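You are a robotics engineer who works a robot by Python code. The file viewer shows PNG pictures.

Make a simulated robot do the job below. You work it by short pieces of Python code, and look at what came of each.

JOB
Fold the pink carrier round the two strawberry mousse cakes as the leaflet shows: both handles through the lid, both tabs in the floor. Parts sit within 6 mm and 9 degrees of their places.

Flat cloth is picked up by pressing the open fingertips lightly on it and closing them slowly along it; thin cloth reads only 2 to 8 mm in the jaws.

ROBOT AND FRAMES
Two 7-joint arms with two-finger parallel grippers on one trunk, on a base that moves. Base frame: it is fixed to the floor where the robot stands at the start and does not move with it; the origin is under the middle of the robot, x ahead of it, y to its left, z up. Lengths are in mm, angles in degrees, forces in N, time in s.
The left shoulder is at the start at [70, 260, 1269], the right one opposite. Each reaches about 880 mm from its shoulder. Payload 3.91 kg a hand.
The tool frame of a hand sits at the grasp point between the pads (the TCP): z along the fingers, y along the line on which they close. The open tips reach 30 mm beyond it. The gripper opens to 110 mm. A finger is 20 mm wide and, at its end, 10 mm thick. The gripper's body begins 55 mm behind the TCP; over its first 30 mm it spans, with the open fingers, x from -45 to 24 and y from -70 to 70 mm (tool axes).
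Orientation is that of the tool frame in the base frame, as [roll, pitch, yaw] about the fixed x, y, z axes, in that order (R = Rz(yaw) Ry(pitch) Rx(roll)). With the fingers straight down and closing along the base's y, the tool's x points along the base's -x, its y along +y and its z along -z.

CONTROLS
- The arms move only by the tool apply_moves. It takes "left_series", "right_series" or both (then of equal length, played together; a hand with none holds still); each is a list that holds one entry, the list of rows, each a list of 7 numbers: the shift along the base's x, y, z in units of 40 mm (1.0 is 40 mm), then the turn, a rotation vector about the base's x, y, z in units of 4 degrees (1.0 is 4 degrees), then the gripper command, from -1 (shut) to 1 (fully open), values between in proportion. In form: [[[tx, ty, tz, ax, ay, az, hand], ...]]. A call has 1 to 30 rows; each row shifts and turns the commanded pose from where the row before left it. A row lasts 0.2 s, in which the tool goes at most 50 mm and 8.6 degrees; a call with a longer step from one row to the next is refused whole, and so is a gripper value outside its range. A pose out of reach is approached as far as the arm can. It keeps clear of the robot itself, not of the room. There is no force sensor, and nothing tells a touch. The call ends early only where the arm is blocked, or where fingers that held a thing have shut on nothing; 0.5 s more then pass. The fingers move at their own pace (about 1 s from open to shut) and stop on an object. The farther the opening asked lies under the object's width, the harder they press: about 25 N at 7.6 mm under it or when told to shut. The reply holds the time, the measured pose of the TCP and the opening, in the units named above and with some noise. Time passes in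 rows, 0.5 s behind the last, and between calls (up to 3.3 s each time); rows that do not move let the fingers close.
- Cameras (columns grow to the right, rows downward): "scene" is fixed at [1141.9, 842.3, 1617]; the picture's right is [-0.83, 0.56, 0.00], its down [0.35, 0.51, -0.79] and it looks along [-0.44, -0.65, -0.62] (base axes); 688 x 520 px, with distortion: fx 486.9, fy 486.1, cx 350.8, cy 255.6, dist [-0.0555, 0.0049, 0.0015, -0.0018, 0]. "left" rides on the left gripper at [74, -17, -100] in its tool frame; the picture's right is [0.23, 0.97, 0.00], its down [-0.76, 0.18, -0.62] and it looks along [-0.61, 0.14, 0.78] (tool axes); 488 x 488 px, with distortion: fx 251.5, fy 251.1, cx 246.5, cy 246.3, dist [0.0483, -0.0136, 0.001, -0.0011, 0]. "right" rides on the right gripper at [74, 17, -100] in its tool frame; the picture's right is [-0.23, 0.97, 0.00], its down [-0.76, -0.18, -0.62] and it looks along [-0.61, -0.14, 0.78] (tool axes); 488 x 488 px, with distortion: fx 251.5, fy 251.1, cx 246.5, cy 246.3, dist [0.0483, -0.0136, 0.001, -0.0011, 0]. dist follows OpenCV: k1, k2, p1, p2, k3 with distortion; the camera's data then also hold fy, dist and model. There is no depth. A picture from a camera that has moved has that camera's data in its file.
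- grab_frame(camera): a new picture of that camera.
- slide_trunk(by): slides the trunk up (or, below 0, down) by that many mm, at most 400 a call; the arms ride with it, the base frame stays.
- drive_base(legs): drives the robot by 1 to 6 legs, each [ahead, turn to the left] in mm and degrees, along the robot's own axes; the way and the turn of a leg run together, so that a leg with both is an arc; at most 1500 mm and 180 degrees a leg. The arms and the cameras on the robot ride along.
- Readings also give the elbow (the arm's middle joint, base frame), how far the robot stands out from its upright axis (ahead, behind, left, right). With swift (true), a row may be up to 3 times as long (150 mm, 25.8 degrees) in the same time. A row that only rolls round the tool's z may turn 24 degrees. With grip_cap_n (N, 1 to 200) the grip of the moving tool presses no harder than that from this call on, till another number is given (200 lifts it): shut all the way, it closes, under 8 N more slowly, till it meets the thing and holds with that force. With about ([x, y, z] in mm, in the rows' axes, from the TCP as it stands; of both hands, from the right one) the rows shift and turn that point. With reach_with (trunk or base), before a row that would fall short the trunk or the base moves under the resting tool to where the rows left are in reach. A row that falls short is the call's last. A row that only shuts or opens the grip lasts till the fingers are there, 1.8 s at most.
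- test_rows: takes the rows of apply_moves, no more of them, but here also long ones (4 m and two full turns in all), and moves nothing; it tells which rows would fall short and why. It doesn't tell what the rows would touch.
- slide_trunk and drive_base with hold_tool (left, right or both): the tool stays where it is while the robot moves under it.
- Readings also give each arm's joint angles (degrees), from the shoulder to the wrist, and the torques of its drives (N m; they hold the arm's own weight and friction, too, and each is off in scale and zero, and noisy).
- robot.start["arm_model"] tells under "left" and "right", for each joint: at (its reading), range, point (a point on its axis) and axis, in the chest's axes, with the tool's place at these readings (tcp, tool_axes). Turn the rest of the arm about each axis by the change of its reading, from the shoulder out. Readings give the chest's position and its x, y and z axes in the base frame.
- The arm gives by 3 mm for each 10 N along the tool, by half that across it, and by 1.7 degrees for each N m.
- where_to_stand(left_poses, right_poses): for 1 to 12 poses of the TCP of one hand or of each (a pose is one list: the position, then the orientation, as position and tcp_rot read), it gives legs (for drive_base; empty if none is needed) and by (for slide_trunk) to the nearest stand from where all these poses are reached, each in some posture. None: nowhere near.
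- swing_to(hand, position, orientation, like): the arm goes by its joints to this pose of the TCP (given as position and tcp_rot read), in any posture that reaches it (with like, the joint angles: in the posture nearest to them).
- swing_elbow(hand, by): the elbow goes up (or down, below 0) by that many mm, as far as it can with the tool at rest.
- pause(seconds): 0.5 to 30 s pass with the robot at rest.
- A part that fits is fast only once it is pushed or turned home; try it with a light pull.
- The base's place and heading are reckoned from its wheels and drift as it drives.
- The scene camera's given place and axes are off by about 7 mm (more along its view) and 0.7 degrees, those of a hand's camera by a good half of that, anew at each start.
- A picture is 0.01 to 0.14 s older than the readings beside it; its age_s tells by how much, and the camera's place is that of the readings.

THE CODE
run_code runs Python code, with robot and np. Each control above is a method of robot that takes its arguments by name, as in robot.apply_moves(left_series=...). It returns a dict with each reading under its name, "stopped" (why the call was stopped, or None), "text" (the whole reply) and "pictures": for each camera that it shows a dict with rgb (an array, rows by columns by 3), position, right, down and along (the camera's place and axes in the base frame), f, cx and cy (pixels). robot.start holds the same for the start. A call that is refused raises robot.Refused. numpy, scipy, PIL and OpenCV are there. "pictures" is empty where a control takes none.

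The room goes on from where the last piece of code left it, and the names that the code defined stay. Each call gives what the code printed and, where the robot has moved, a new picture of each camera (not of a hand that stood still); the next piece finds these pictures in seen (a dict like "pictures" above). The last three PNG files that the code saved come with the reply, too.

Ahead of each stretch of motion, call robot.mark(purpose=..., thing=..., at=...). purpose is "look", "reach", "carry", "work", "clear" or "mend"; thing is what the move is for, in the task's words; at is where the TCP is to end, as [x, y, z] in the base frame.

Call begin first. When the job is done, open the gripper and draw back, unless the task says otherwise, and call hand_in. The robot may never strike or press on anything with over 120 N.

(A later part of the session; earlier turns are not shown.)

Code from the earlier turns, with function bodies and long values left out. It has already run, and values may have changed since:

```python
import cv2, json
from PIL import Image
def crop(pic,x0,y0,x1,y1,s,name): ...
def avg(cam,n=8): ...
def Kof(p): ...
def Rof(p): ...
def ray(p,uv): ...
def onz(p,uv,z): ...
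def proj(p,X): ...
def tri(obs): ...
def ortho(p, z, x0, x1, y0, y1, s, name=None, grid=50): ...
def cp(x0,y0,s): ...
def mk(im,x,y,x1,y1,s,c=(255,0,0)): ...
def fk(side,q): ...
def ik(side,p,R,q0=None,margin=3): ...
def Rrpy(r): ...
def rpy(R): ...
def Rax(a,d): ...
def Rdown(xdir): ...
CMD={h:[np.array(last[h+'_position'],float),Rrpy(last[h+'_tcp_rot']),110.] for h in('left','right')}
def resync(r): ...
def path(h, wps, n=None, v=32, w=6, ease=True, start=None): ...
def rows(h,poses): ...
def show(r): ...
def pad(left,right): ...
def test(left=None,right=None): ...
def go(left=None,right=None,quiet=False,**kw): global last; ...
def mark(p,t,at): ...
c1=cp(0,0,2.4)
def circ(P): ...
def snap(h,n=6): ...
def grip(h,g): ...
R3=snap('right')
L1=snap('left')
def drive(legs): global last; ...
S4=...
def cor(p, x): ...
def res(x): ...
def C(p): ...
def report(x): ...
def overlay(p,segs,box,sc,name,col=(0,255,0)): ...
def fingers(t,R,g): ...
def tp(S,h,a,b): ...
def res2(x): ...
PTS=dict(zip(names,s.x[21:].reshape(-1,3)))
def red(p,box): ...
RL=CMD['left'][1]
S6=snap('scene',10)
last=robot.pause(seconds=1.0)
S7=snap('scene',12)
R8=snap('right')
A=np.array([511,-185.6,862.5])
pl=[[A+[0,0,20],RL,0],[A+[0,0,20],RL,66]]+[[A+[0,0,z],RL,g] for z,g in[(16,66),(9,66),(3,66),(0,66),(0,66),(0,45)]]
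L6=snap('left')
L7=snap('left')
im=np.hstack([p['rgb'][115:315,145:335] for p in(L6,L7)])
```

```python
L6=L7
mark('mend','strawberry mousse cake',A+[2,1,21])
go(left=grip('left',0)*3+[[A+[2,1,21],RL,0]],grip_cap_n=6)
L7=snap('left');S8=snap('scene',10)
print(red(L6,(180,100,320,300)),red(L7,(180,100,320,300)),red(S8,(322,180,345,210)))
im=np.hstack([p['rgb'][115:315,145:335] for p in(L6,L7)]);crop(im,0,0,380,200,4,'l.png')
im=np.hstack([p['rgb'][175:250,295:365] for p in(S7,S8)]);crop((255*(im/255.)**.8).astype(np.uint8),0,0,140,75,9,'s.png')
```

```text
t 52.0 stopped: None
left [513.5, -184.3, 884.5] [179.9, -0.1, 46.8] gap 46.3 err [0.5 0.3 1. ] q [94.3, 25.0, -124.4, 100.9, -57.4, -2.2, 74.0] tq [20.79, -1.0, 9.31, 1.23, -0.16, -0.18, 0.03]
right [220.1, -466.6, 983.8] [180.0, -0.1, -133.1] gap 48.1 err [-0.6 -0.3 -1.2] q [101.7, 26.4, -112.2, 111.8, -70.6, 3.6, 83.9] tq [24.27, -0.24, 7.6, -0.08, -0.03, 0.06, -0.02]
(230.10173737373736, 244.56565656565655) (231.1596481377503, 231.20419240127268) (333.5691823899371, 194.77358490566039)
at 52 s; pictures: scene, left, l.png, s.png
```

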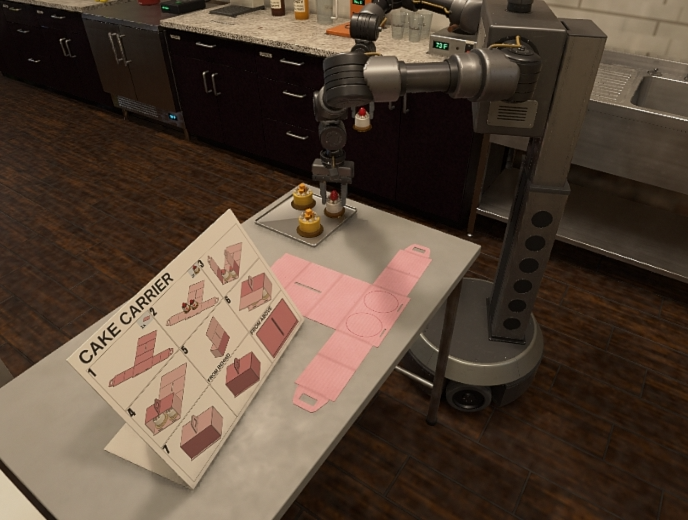

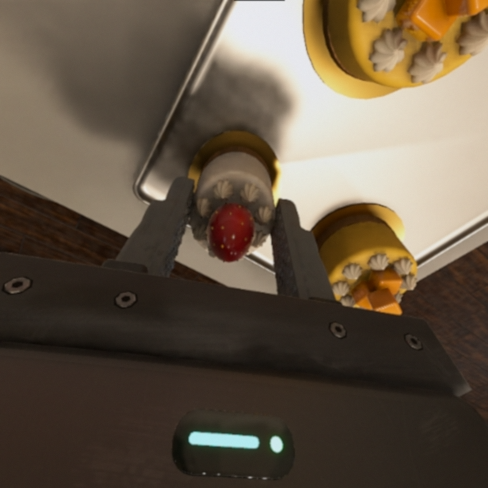

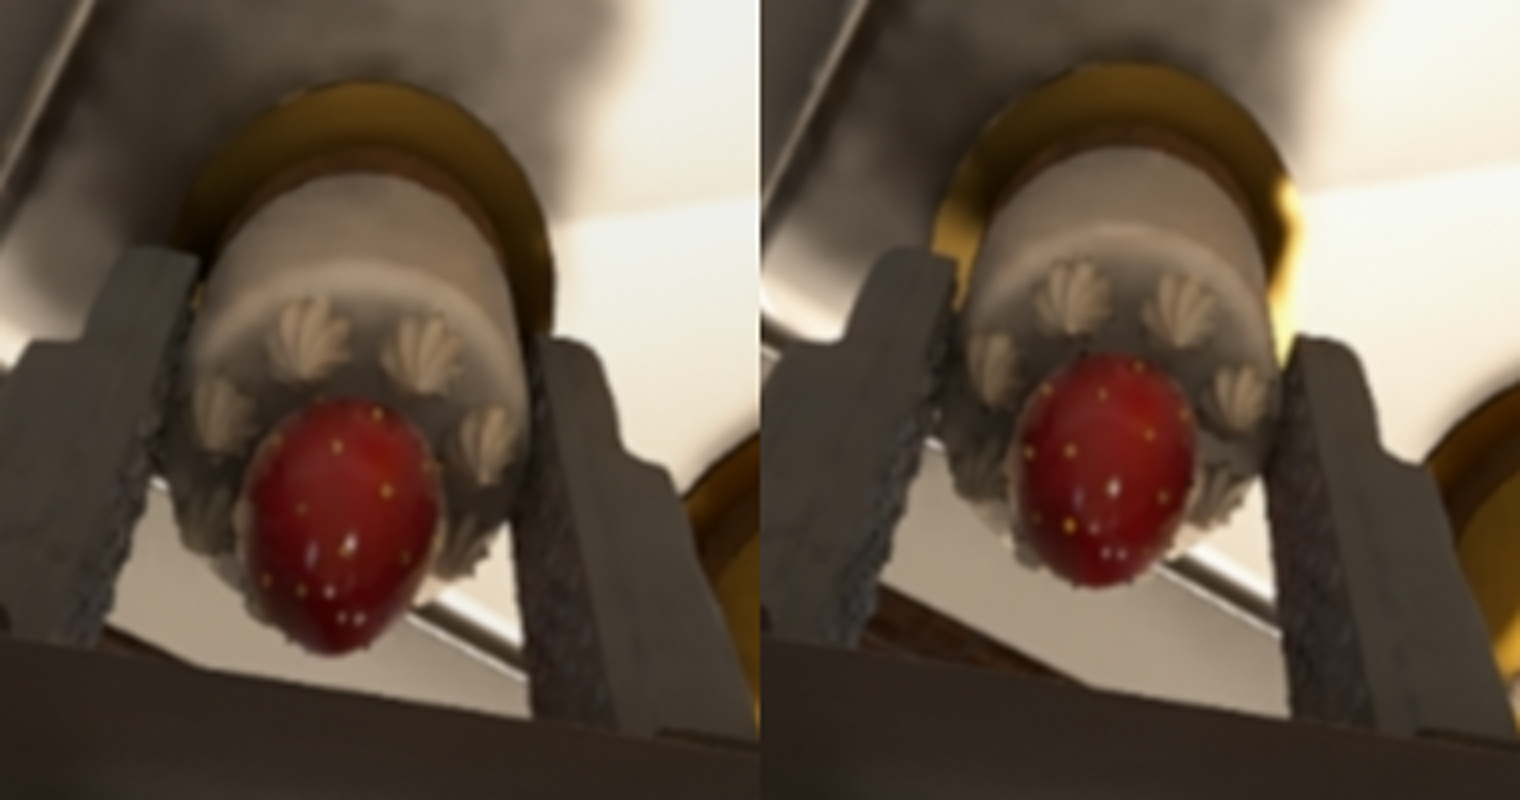

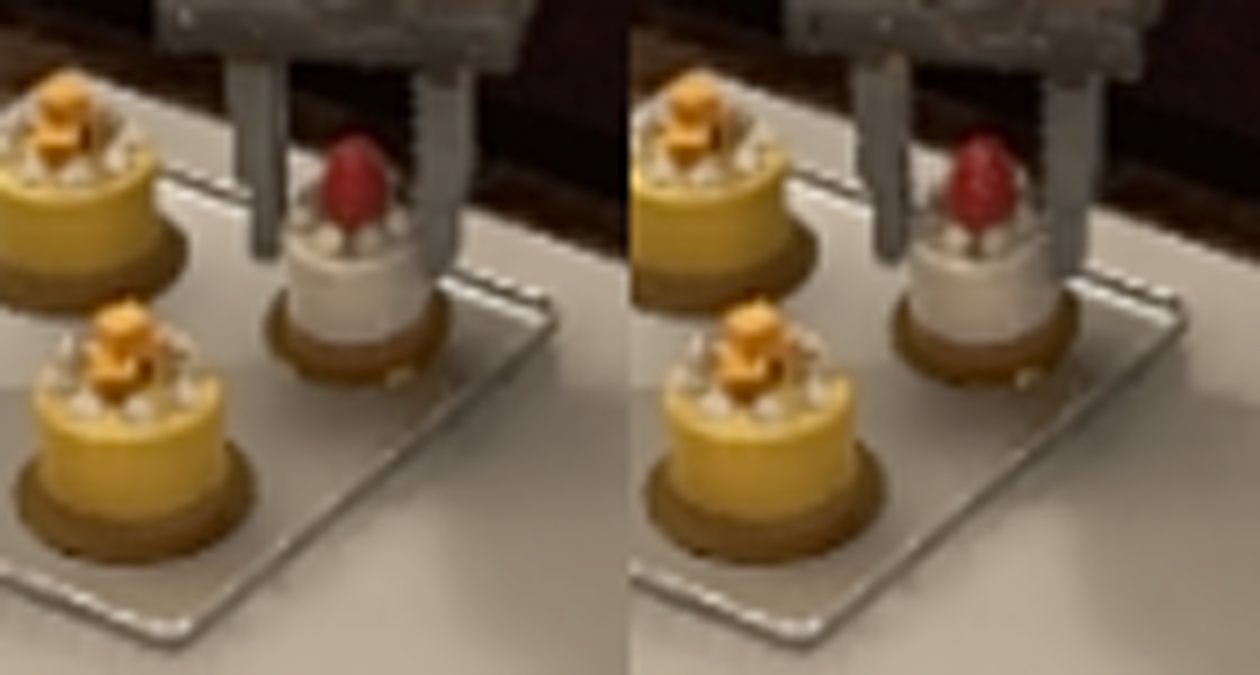

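```python
mark('clear','strawberry mousse cake',[470,-175,1030])
go(left=grip('left',72)+path('left',[(A+[2,1,85],None,85),([470,-175,1030],None,90)],start=[CMD['left'][0],RL,72]),grip_cap_n=5)
def drive(legs):
    global last
    c0=np.array(last['chest position'])*[1,1,0];h0=last['robot x, y, heading'][2]
    last=robot.drive_base(legs=legs)
    c1_=np.array(last['chest position'])*[1,1,0];h1=last['robot x, y, heading'][2]; Q=Rax([0,0,1],h1-h0)
    for h in CMD:
        CMD[h][0]=Q@(CMD[h][0]-c0)+c1_; CMD[h][1]=Q@CMD[h][1]
    show(last);print(last['robot x, y, heading'],last['chest position'])
mark('carry','strawberry mousse cake',[489,165,984])
drive([[0,83.5]])
R9=snap('right');S9=snap('scene');crop(R9,0,0,488,488,2.4,'r.png')
```

```text
t 54.1 stopped: None
left [469.9, -175.2, 1030.6] [179.9, 0.1, 46.9] gap 89.7 err [-0.1 -0.2  0.6] q [111.2, 26.9, -115.9, 118.3, -67.1, 9.1, 88.9] tq [17.98, -0.6, 9.52, 0.55, -0.21, -0.17, 0.06]
right [220.2, -466.6, 983.9] [180.0, -0.1, -133.1] gap 48.1 err [-0.5 -0.3 -1.1] q [101.9, 26.4, -112.1, 111.8, -70.7, 3.8, 84.0] tq [24.34, 0.21, 7.33, -0.5, -0.09, -0.04, -0.03]
t 58.3 stopped: None
left [237.9, 442.6, 1030.0] [-179.9, 0.0, 129.1] gap 89.7 err [ 2.1 -1.4  0. ] q [111.2, 27.0, -115.8, 118.4, -67.2, 9.2, 88.9] tq [18.86, -1.04, 9.43, 0.07, -0.23, -0.14, 0.04]
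right [492.3, 156.8, 984.7] [179.9, -0.1, -50.8] gap 48.1 err [ 0.2 -2.  -0.3] q [101.9, 26.4, -112.0, 111.9, -70.8, 3.8, 84.0] tq [25.01, -0.65, 7.64, -0.33, -0.13, 0.04, -0.05]
[-2.0, -4.3, 39.1] [0.4, 0.9, 1266.1]
at 58 s; pictures: scene, right, left, r.png
```

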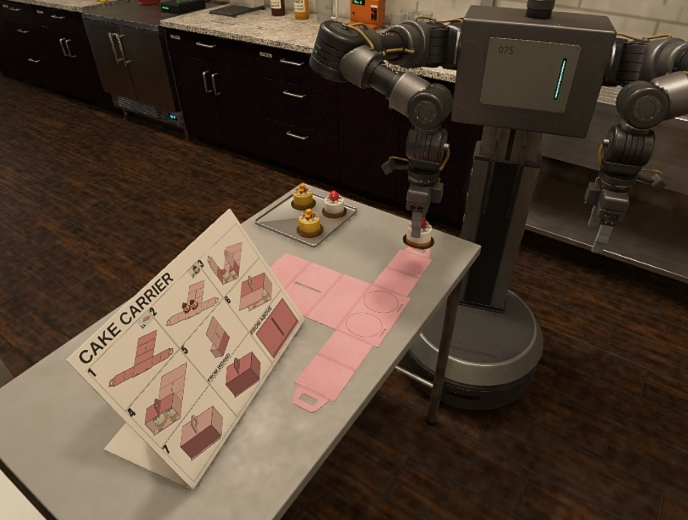

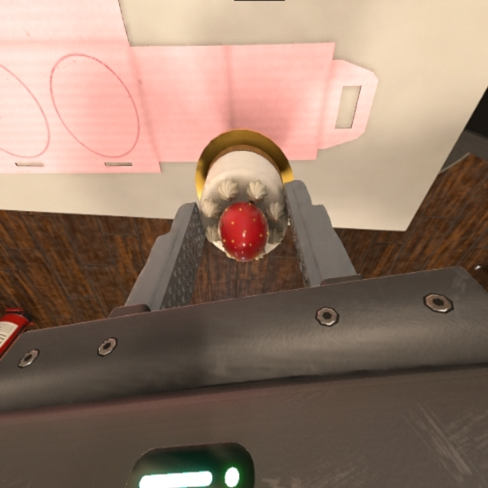

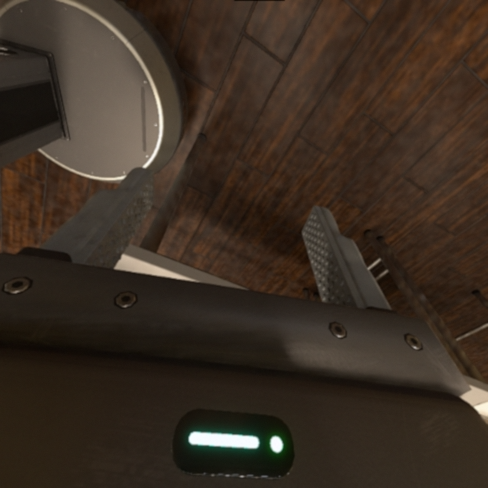

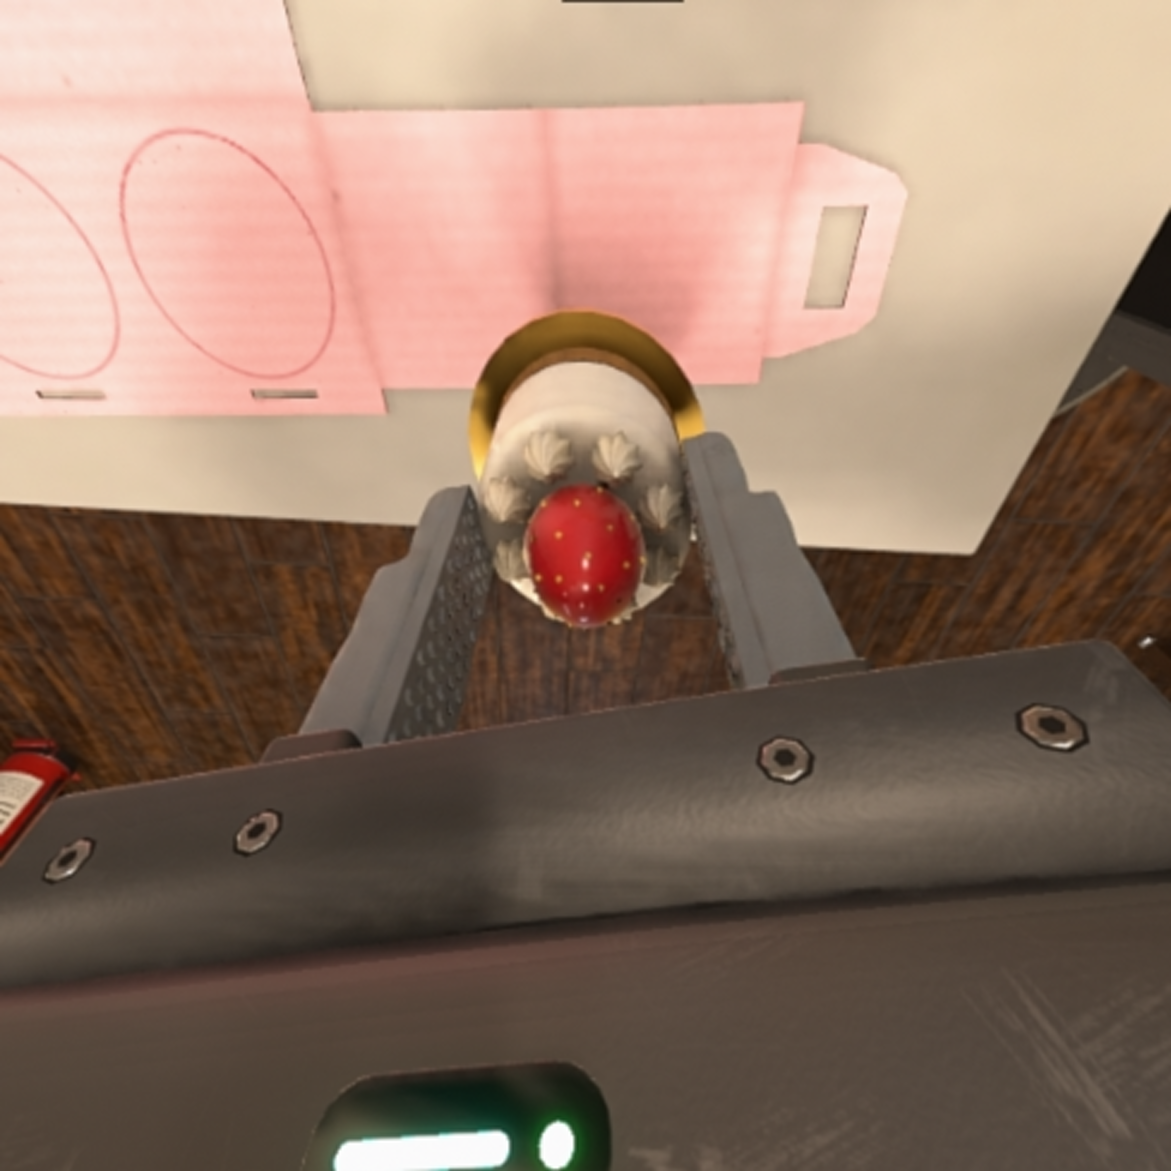

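```python
p=C(R9);ZS=821.5
pts={'fnl':(386,414),'wall f':(383,389),'fnr':(311,111),'top b':(803,101),'top f':(759,382),'hb':(799,144),'hb2':(826,143),'hb3':(896,175),'hb4':(908,192),'hf4':(876,318),'hf3':(858,334),'hf2':(783,356),'hf':(763,357),'o1':(823,207),'o2':(868,205),'o3':(845,308),'o4':(804,309),'s1':(284,394),'s2':(71,395)}
W={k:onz(p,c1(*uv),ZS) for k,uv in pts.items()}
for k,k0 in[('fnl','floor near-left'),('fnr','floor near R'),('top b','top near R'),('top f','top near L'),('s1','s1'),('s2','s2')]: print(k,W[k].round(1),PTS[k0].round(1))
cn=circ([onz(p,c1(*uv),ZS) for uv in[(121,200),(140,145),(190,130),(260,165),(310,225),(333,305),(320,355),(275,377),(210,352),(150,285)]]);print(cn)
def frame(o,ang):
    global O,U,V,Z,MC
    O=np.array(o,float);a=np.radians(ang);U=np.array([np.cos(a),np.sin(a),0]);V=np.array([np.sin(a),-np.cos(a),0]);Z=np.array([0,0,1.]);MC=np.c_[U,V,Z]
def w(u,v,h): return O+U*u+V*v+Z*h
def uvh(X): return (np.array(X)-O)@MC
d=(W['fnr']-W['top b'])+(W['wall f']-W['top f']);ang=np.degrees(np.arctan2(d[1],d[0]));print(ang)
frame([0,0,0],ang);frame((W['fnr']+W['wall f'])/2+U*87,ang);print(O)
for k in W: print(k,uvh(W[k]).round(1))
print(uvh(np.r_[cn[0],ZS]))
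X,e=tri([(p,red(R9,(200,180,300,280))),(C(S9),(425,226.5))]);print(X,e)
for dz in(-8,-4,0): print(dz,((onz(p,red(R9,(200,180,300,280)),R9['tcp'][0][2]+dz)-R9['tcp'][0])@R9['tcp'][1]).round(1), ((onz(p,c1(583,309),R9['tcp'][0][2]+dz-53)-R9['tcp'][0])@R9['tcp'][1]).round(1))
print('R3',((onz(C(R3),(243,140.3),R3['tcp'][0][2]+12.3-53)-R3['tcp'][0])@R3['tcp'][1]).round(1))
crop(S9,390,200,450,260,14,'s.png');crop(R9,300,40,400,170,8,'r.png');crop(R9,80,140,180,190,12,'o1.png')
print(proj(C(S9),[R9['tcp'][0]+[0,0,dz] for dz in(-30,-50,-60,-70)]))
```

```text
fnl [558.3 225.7 821.5] [558.5 225.1 821.5]
fnr [605.  133.2 821.5] [604.  133.7 821.5]
top b [459.7  58.9 821.5] [460.8  60.7 821.5]
top f [417.2 140.9 821.5] [419.2 141.7 821.6]
s1 [599.5 236.4 821.5] [599.9 235.5 821.5]
s2 [679.4 277.1 821.5] [680.1 276.3 821.5]
(array([623.5, 193.8]), np.float64(38.3))
27.11818090203043
[661.00832578 213.84517157 821.5       ]
fnl [-86.  -57.4   0. ]
wall f [-87.4 -46.3   0. ]
fnr [-86.6  46.3   0. ]
top b [-249.8   46.2    0. ]
top f [-250.2  -46.2    0. ]
hb [-250.8   34.9    0. ]
hb2 [-260.    34.9    0. ]
hb3 [-286.6   25.2    0. ]
hb4 [-292.4   20.1    0. ]
hf4 [-293.   -21.7    0. ]
hf3 [-287.5  -27.6    0. ]
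hf2 [-258.5  -35.5    0. ]
hf [-250.2  -35.7    0. ]
o1 [-263.2   16.6    0. ]
o2 [-279.2   16.7    0. ]
o3 [-279.7  -17.6    0. ]
o4 [-263.5  -17.5    0. ]
s1 [-44.4 -48.1   0. ]
s2 [ 45.2 -47.9   0. ]
[-42.52210602   0.74424868   0.        ]
[485.21362151 166.93542801 963.75004769] [3.4773574419505486, 3.4773574419504136]
-8 [0.3 0.2 8. ] [34.9  8.  61.1]
-4 [3.  0.9 4. ] [35.9  8.2 57.1]
0 [5.8 1.6 0. ] [36.8  8.5 53.1]
R3 [33.3  7.1 40.8]
[[418.21663292 229.25004778]
 [417.51465803 236.09661881]
 [417.16856962 239.4657884 ]
 [416.82569545 242.79956493]]
at 58 s; pictures: s.png, r.png, o1.png
```

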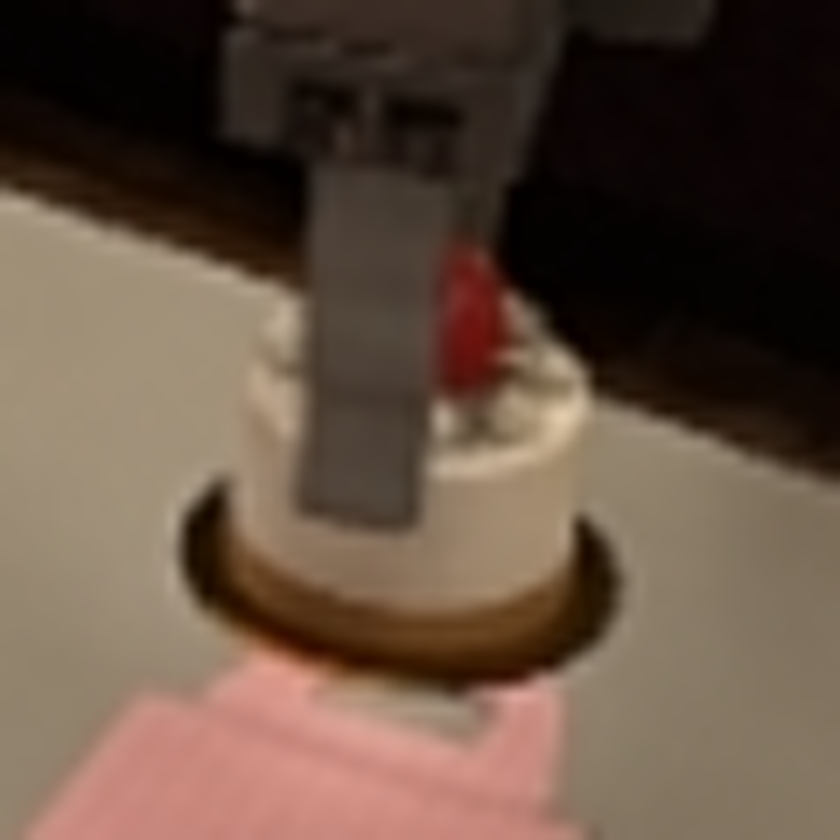

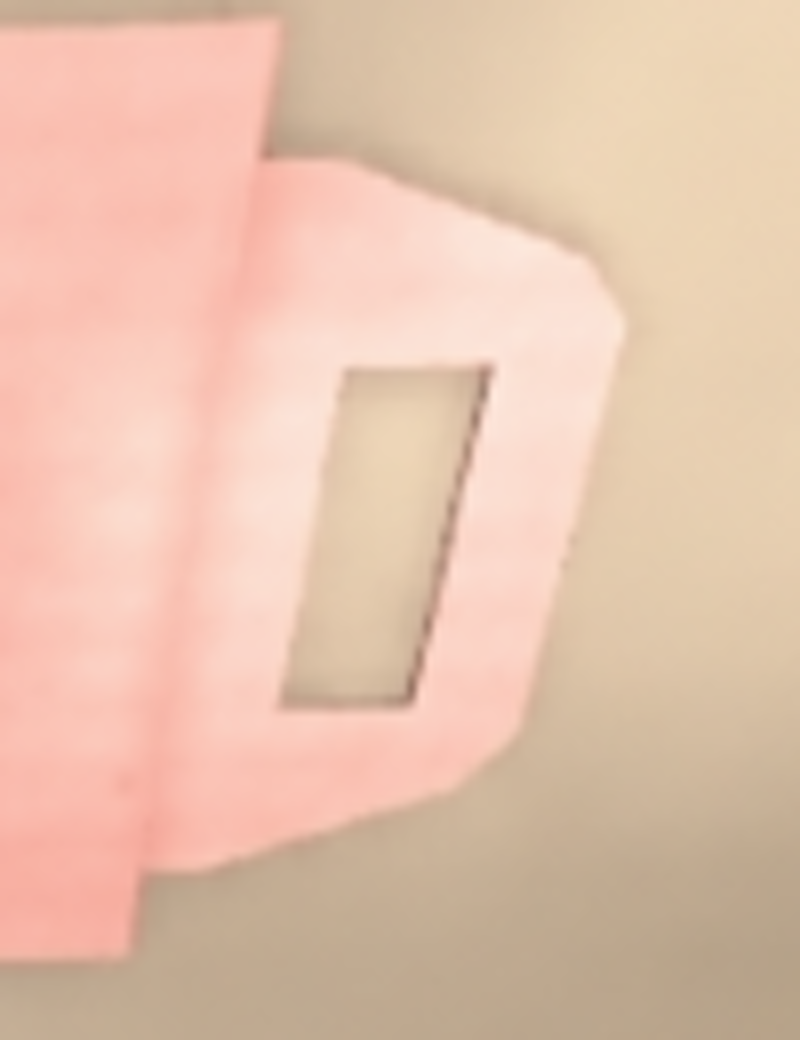

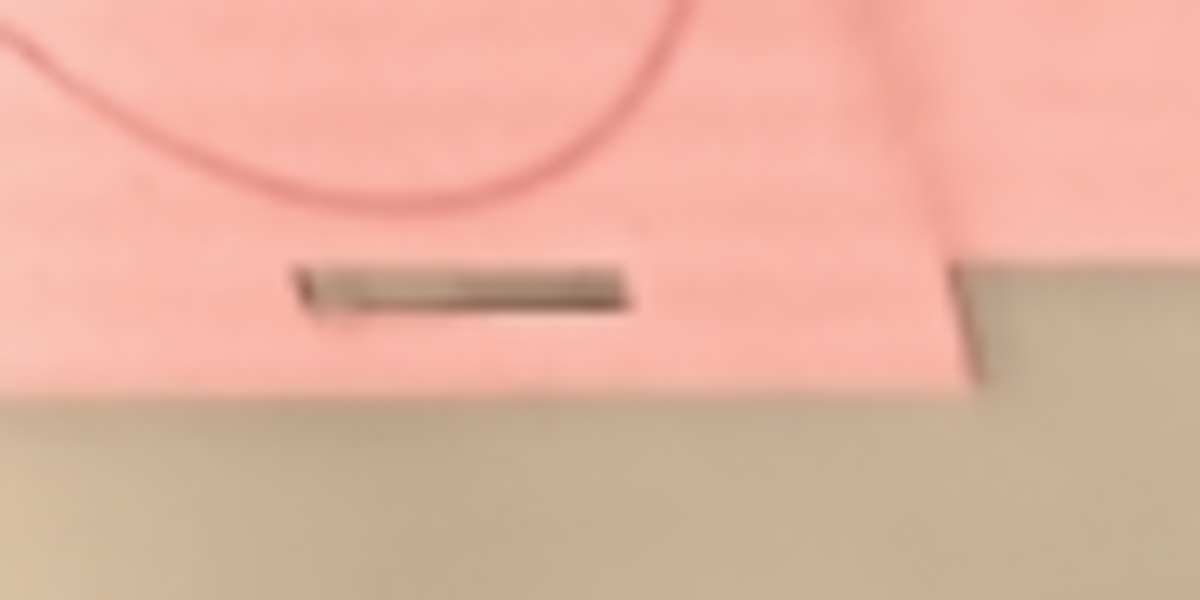

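```python
def trunk(by):
    global last
    z0=last['chest position'][2]; last=robot.slide_trunk(by=by)
    for h in CMD: CMD[h][0]=CMD[h][0]+[0,0,last['chest position'][2]-z0]
    show(last)
tgt=w(43.5,0.5,70)
mark('carry','strawberry mousse cake',tgt)
trunk(-92)
CMD['right'][0]=np.array(last['right_position'],float);CMD['right'][1]=Rdown(-50.8)
CMD['left'][0]=np.array(last['left_position'],float);CMD['left'][1]=Rdown(129.1)
R10=snap('right')
pr=path('right',[(tgt,)],v=26)
test(right=pr);print(red(R9,(200,180,300,280)),red(R10,(200,180,300,280)))
crop(R10,0,0,488,488,2.4,'r.png')
```

```text
t 60.0 stopped: None
left [236.5, 441.6, 939.0] [180.0, 0.1, 129.0] gap 89.7 err [ 0.7 -2.4  1.9] q [111.4, 27.0, -115.9, 118.4, -67.2, 9.4, 89.0] tq [17.97, -1.97, 9.1, -0.08, -0.06, -0.31, 0.03]
right [491.4, 155.5, 895.5] [180.0, -0.1, -50.9] gap 48.1 err [-0.7 -3.3  3.4] q [102.0, 26.4, -111.9, 112.0, -70.9, 4.0, 84.1] tq [23.51, -0.59, 6.66, -0.92, 0.03, -0.06, -0.1]
every row is in reach
(242.8678012721334, 230.20268179473956) (242.71129018282645, 230.1427086041071)
at 60 s; pictures: scene, right, left, r.png
```

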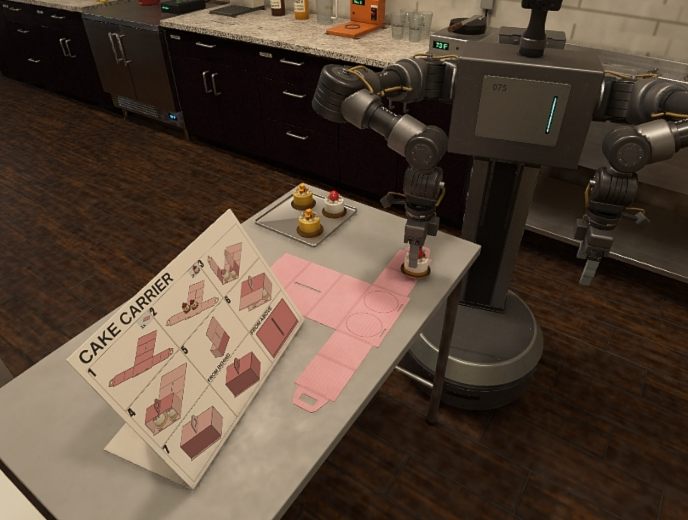

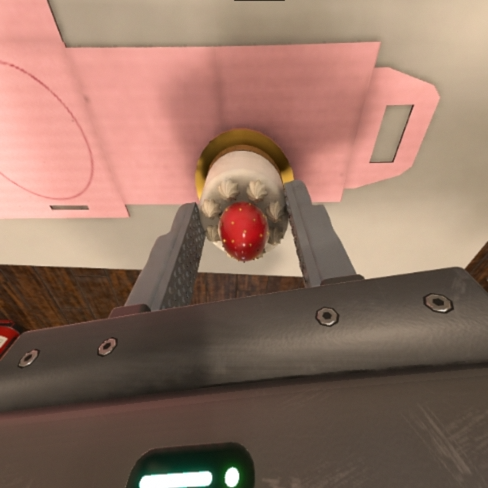

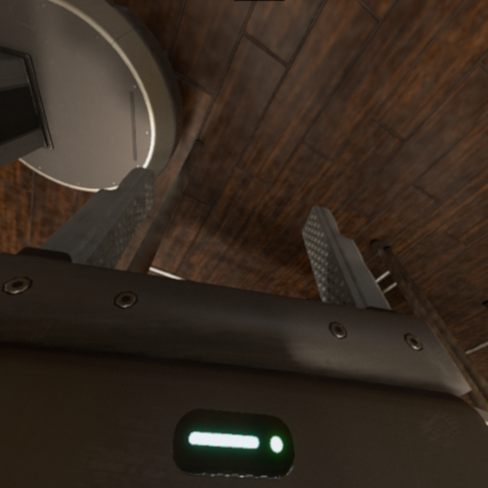

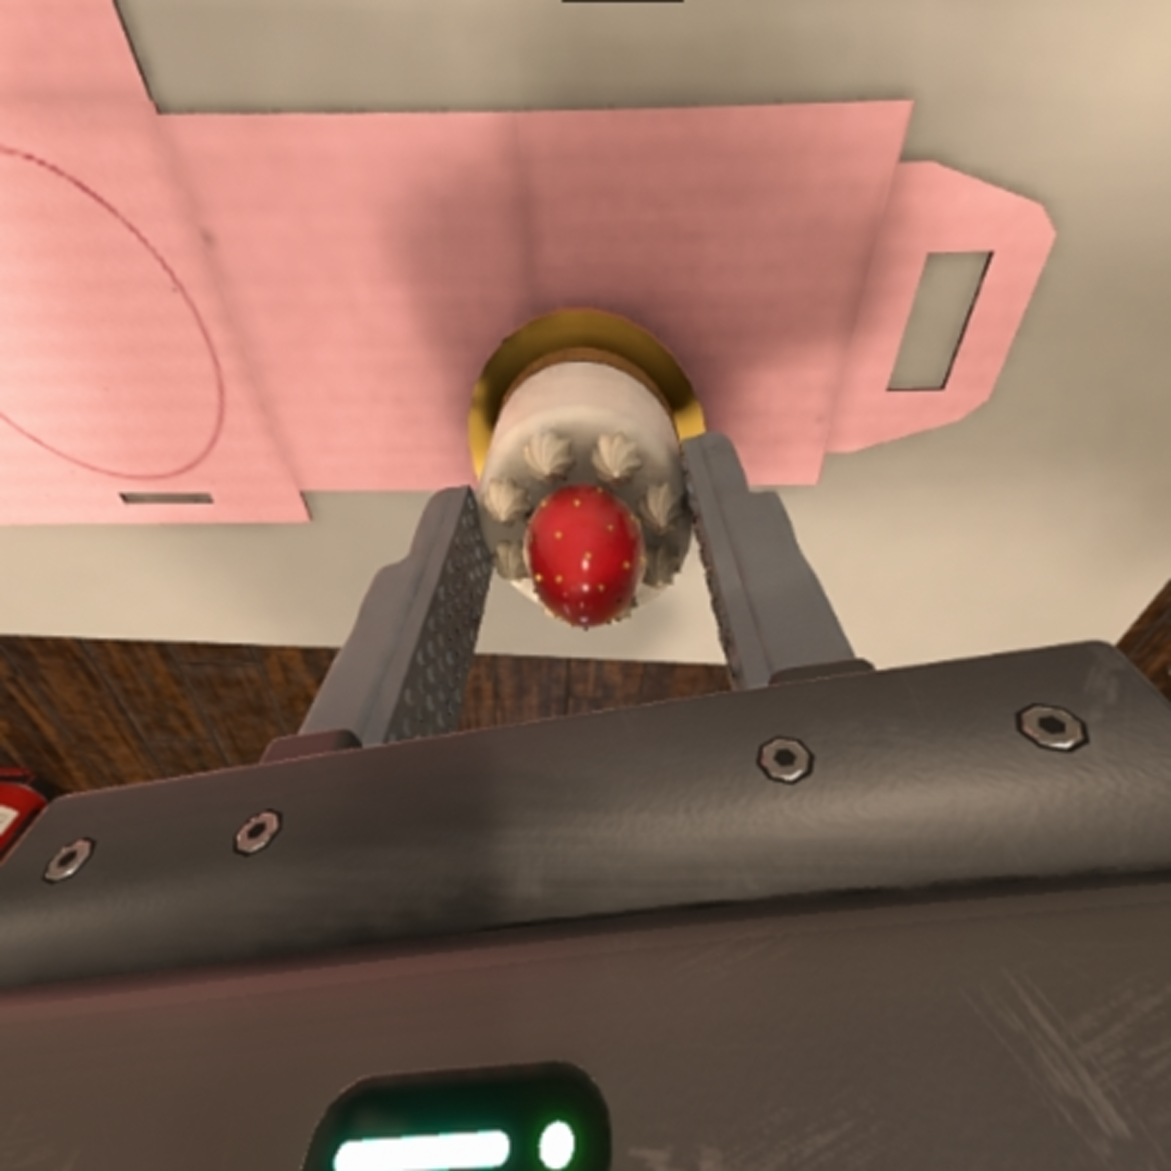

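```python
pts10={'fnl':(311,521),'wall f':(301,490),'fnr':(157,112),'top b':(913,99),'top f':(818,484),'hb':(900,161),'hb4':(1056,235),'hf4':(990,398),'hf':(827,452),'o1':(928,253),'o2':(994,250),'o3':(944,390),'o4':(887,391),'s1':(166,498)}
for k in pts10: X,e=tri([(C(R9),c1(*pts[k])),(C(R10),c1(*pts10[k]))]);print(k,uvh(X).round(1),np.round(e,1),uvh(onz(C(R10),c1(*pts10[k]),ZS)).round(1))
tgt=w(43.5,0.5,67)
mark('carry','strawberry mousse cake',tgt)
go(right=path('right',[(tgt,)],v=24))
R11=snap('right');S10=snap('scene');crop(R11,100,50,400,330,4,'r.png');crop(S10,325,265,415,355,11,'s.png')
```

```text
fnl [-83.6 -60.   -6.5] [0.1 0.1] [-87.1 -55.9   0. ]
wall f [-85.3 -47.6  -5. ] [0.6 0.6] [-87.6 -44.5   0. ]
fnr [-85.1  46.6  -4.2] [0.4 0.4] [-87.4  47.1   0. ]
top b [-250.8   46.4   -3.8] [0.3 0.3] [-249.3   46.8    0. ]
top f [-251.4  -47.6   -4. ] [0.1 0.1] [-249.8  -45.3    0. ]
hb [-253.   35.   -8.] [0.5 0.5] [-249.9   36.2    0. ]
hb4 [-294.3   19.7   -4.4] [0.1 0.1] [-291.4   20.5    0. ]
hf4 [-297.3  -23.4   -8.9] [0.8 0.8] [-291.9  -19.2    0. ]
hf [-251.8  -37.    -4.7] [0.3 0.3] [-250.1  -34.5    0. ]
o1 [-265.5   16.1   -6.7] [0.4 0.4] [-262.3   17.7    0. ]
o2 [-282.1   16.1   -7.3] [0.4 0.4] [-278.    17.8    0. ]
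o3 [-282.7  -19.5   -7.7] [0.1 0.1] [-278.3  -16.5    0. ]
o4 [-265.9  -19.2   -7.1] [0.2 0.2] [-262.5  -16.3    0. ]
s1 [-42.2 -49.3  -4.1] [0.3 0.3] [-45.2 -46.8   0. ]
t 62.6 stopped: None
left [238.5, 442.1, 937.7] [180.0, 0.1, 129.0] gap 89.7 err [ 2.   0.5 -1.3] q [111.2, 26.9, -115.9, 118.4, -67.2, 9.3, 88.9] tq [18.33, -1.13, 9.31, 0.24, -0.14, -0.2, 0.02]
right [702.2, 233.6, 885.6] [179.8, -0.1, -50.8] gap 48.1 err [ 2.2  0.4 -2.9] q [96.4, 8.0, -131.0, 39.3, -67.3, 34.4, 35.9] tq [31.26, 1.11, 3.11, -3.64, 0.01, -0.18, -0.05]
at 63 s; pictures: scene, right, r.png, s.png
```

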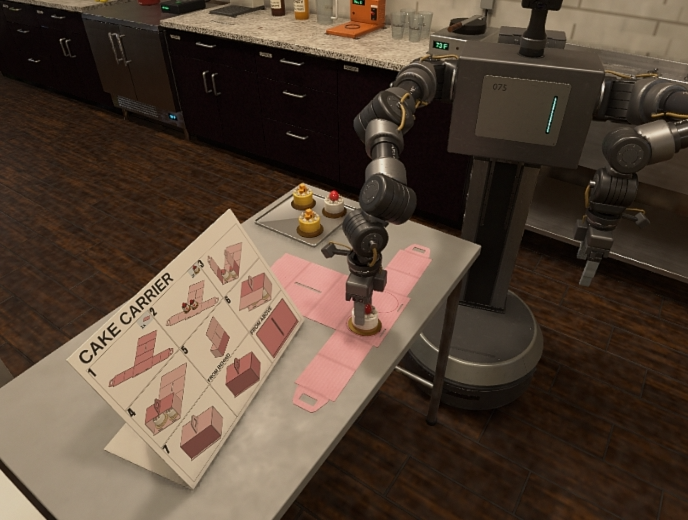

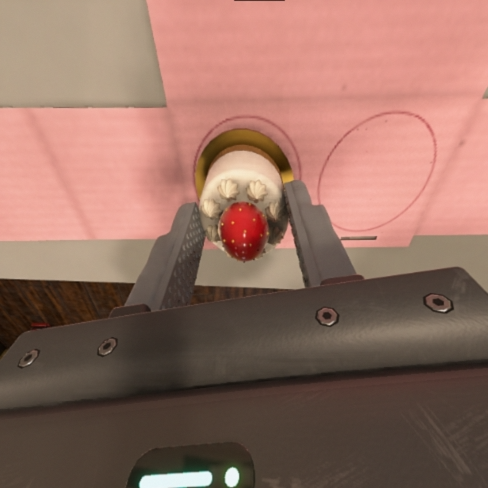

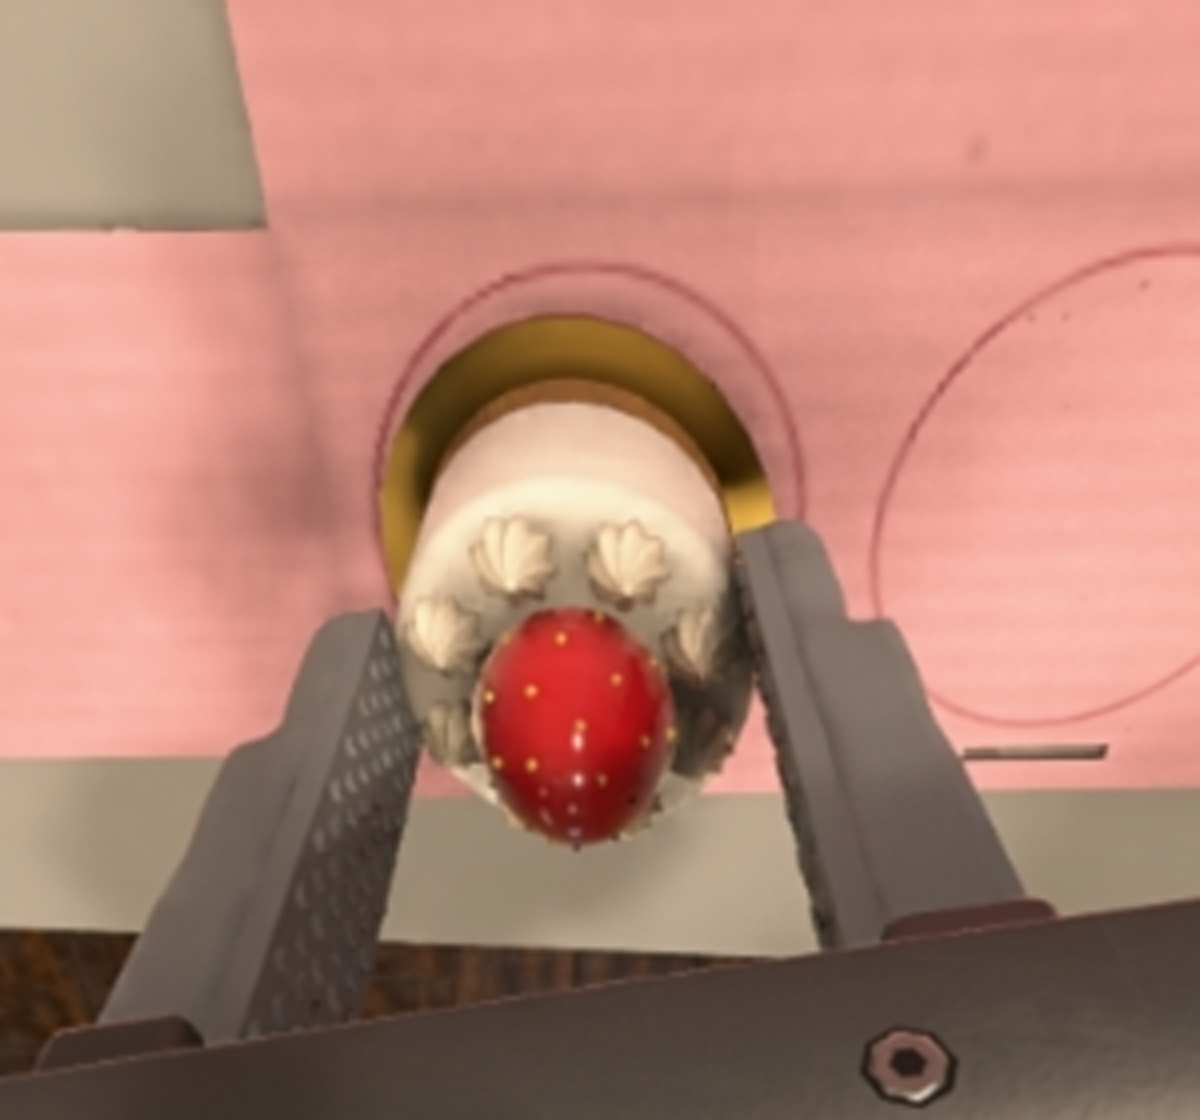

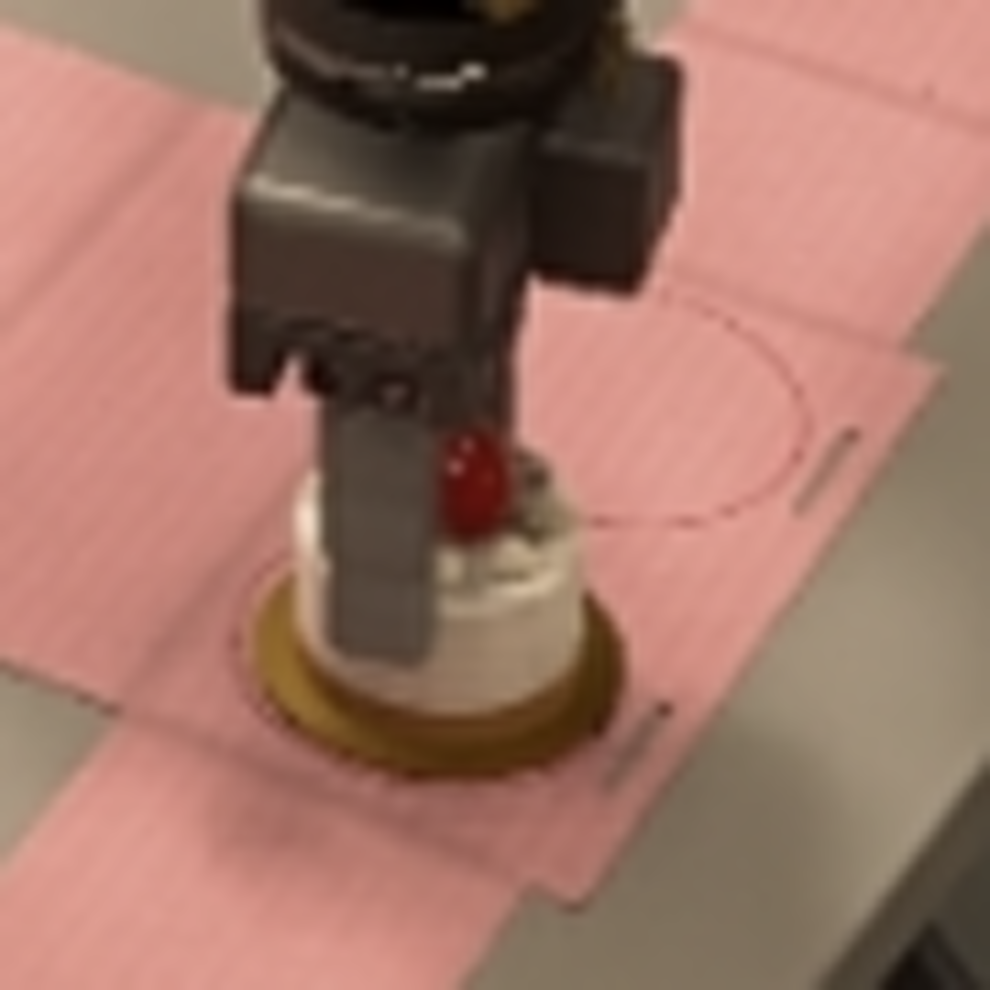

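```python
c2=cp(100,50,4);p=C(R11)
for z in(818,821.5):
    cf=circ([onz(p,c2(*uv),z) for uv in[(374,500),(390,415),(440,325),(510,279),(590,264),(670,283),(745,345),(790,430),(801,500)]]);print(z,cf,uvh(np.r_[cf[0],z]).round(1))
print('tcp',uvh(R11['tcp'][0]))
for z in(822,825,828,831):
    P_=np.array([uvh(onz(p,c2(*uv),z)) for uv in[(381,500),(565,313),(775,515)]]);print(z,P_.round(1).tolist())
c3=cp(325,265,11);q=C(S10)
for z in(822,825,828,831):
    P_=np.array([uvh(onz(q,c3(*uv),z)) for uv in[(248,635),(260,595),(300,725),(370,765),(460,780),(560,750),(610,710),(625,660)]]);print(z,P_.round(1)[:,:2].tolist())
print('slot by scene',uvh(onz(q,c3(638,747),ZS)))
```

```text
818 (array([700.9, 229.1]), np.float64(35.8)) [42.5  4.6 -3.5]
821.5 (array([701.5, 227.7]), np.float64(35.0)) [42.4  6.1  0. ]
tcp [45.66819101  1.19314753 64.1       ]
822 [[76.6, 7.2, 0.5], [45.1, 35.4, 0.5], [10.9, 3.3, 0.5]]
825 [[75.9, 8.5, 3.5], [45.0, 36.1, 3.5], [11.4, 4.6, 3.5]]
828 [[75.3, 9.8, 6.5], [44.9, 36.8, 6.5], [12.0, 6.0, 6.5]]
831 [[74.6, 11.0, 9.5], [44.9, 37.6, 9.5], [12.6, 7.3, 9.5]]
822 [[56.2, 36.1], [45.2, 39.5], [72.7, 14.9], [75.4, -2.5], [70.3, -20.0], [53.6, -33.8], [39.1, -37.7], [25.3, -34.3]]
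825 [[58.7, 34.7], [47.7, 38.1], [75.1, 13.5], [77.8, -3.8], [72.7, -21.2], [56.1, -34.9], [41.7, -38.9], [27.9, -35.4]]
828 [[61.2, 33.3], [50.2, 36.6], [77.6, 12.2], [80.2, -5.1], [75.1, -22.4], [58.6, -36.1], [44.2, -40.0], [30.5, -36.6]]
831 [[63.6, 31.9], [52.7, 35.2], [80.0, 10.8], [82.6, -6.3], [77.6, -23.6], [61.1, -37.3], [46.8, -41.1], [33.1, -37.7]]
slot by scene [ 44.95000497 -46.87021218   0.        ]
at 63 s; pictures: none, as the robot has not moved
```

```python
def orthoc(p,h,u0,u1,v0,v1,s,name=None,grid=20):
    vs=v1-np.arange(int((v1-v0)*s))/s; us=u1-np.arange(int((u1-u0)*s))/s
    VV,UU=np.meshgrid(vs,us,indexing='ij')
    X=O+UU.reshape(-1,1)*U+VV.reshape(-1,1)*V+h*Z
    uv=proj(p,X).reshape(*UU.shape,2).astype(np.float32)
    im=cv2.remap(p['rgb'],uv[...,0],uv[...,1],cv2.INTER_CUBIC).copy()
    if grid:
        for v in range(int(np.ceil(v0/grid)*grid),int(v1),grid):
            r=int(round((v1-v)*s)); cv2.putText(im,str(v),(2,r+4),0,0.4,(0,0,255),1)
            for u in range(int(np.ceil(u0/grid)*grid),int(u1),grid):
                cv2.drawMarker(im,(int(round((u1-u)*s)),r),(0,120,255),cv2.MARKER_CROSS,5,1)
        for u in range(int(np.ceil(u0/grid)*grid),int(u1),grid): cv2.putText(im,str(u),(int((u1-u)*s)-10,12),0,0.4,(0,0,255),1)
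    if name: Image.fromarray(im).save(name)
    return im
orthoc(C(R11),0,-130,200,-70,130,4.5,'o1.png');orthoc(C(R9),0,-300,100,-70,80,4,'o2.png');orthoc(C(L1),0,-130,200,-70,330,3,'o3.png');
```

```text
at 63 s; pictures: o1.png, o2.png, o3.png
```

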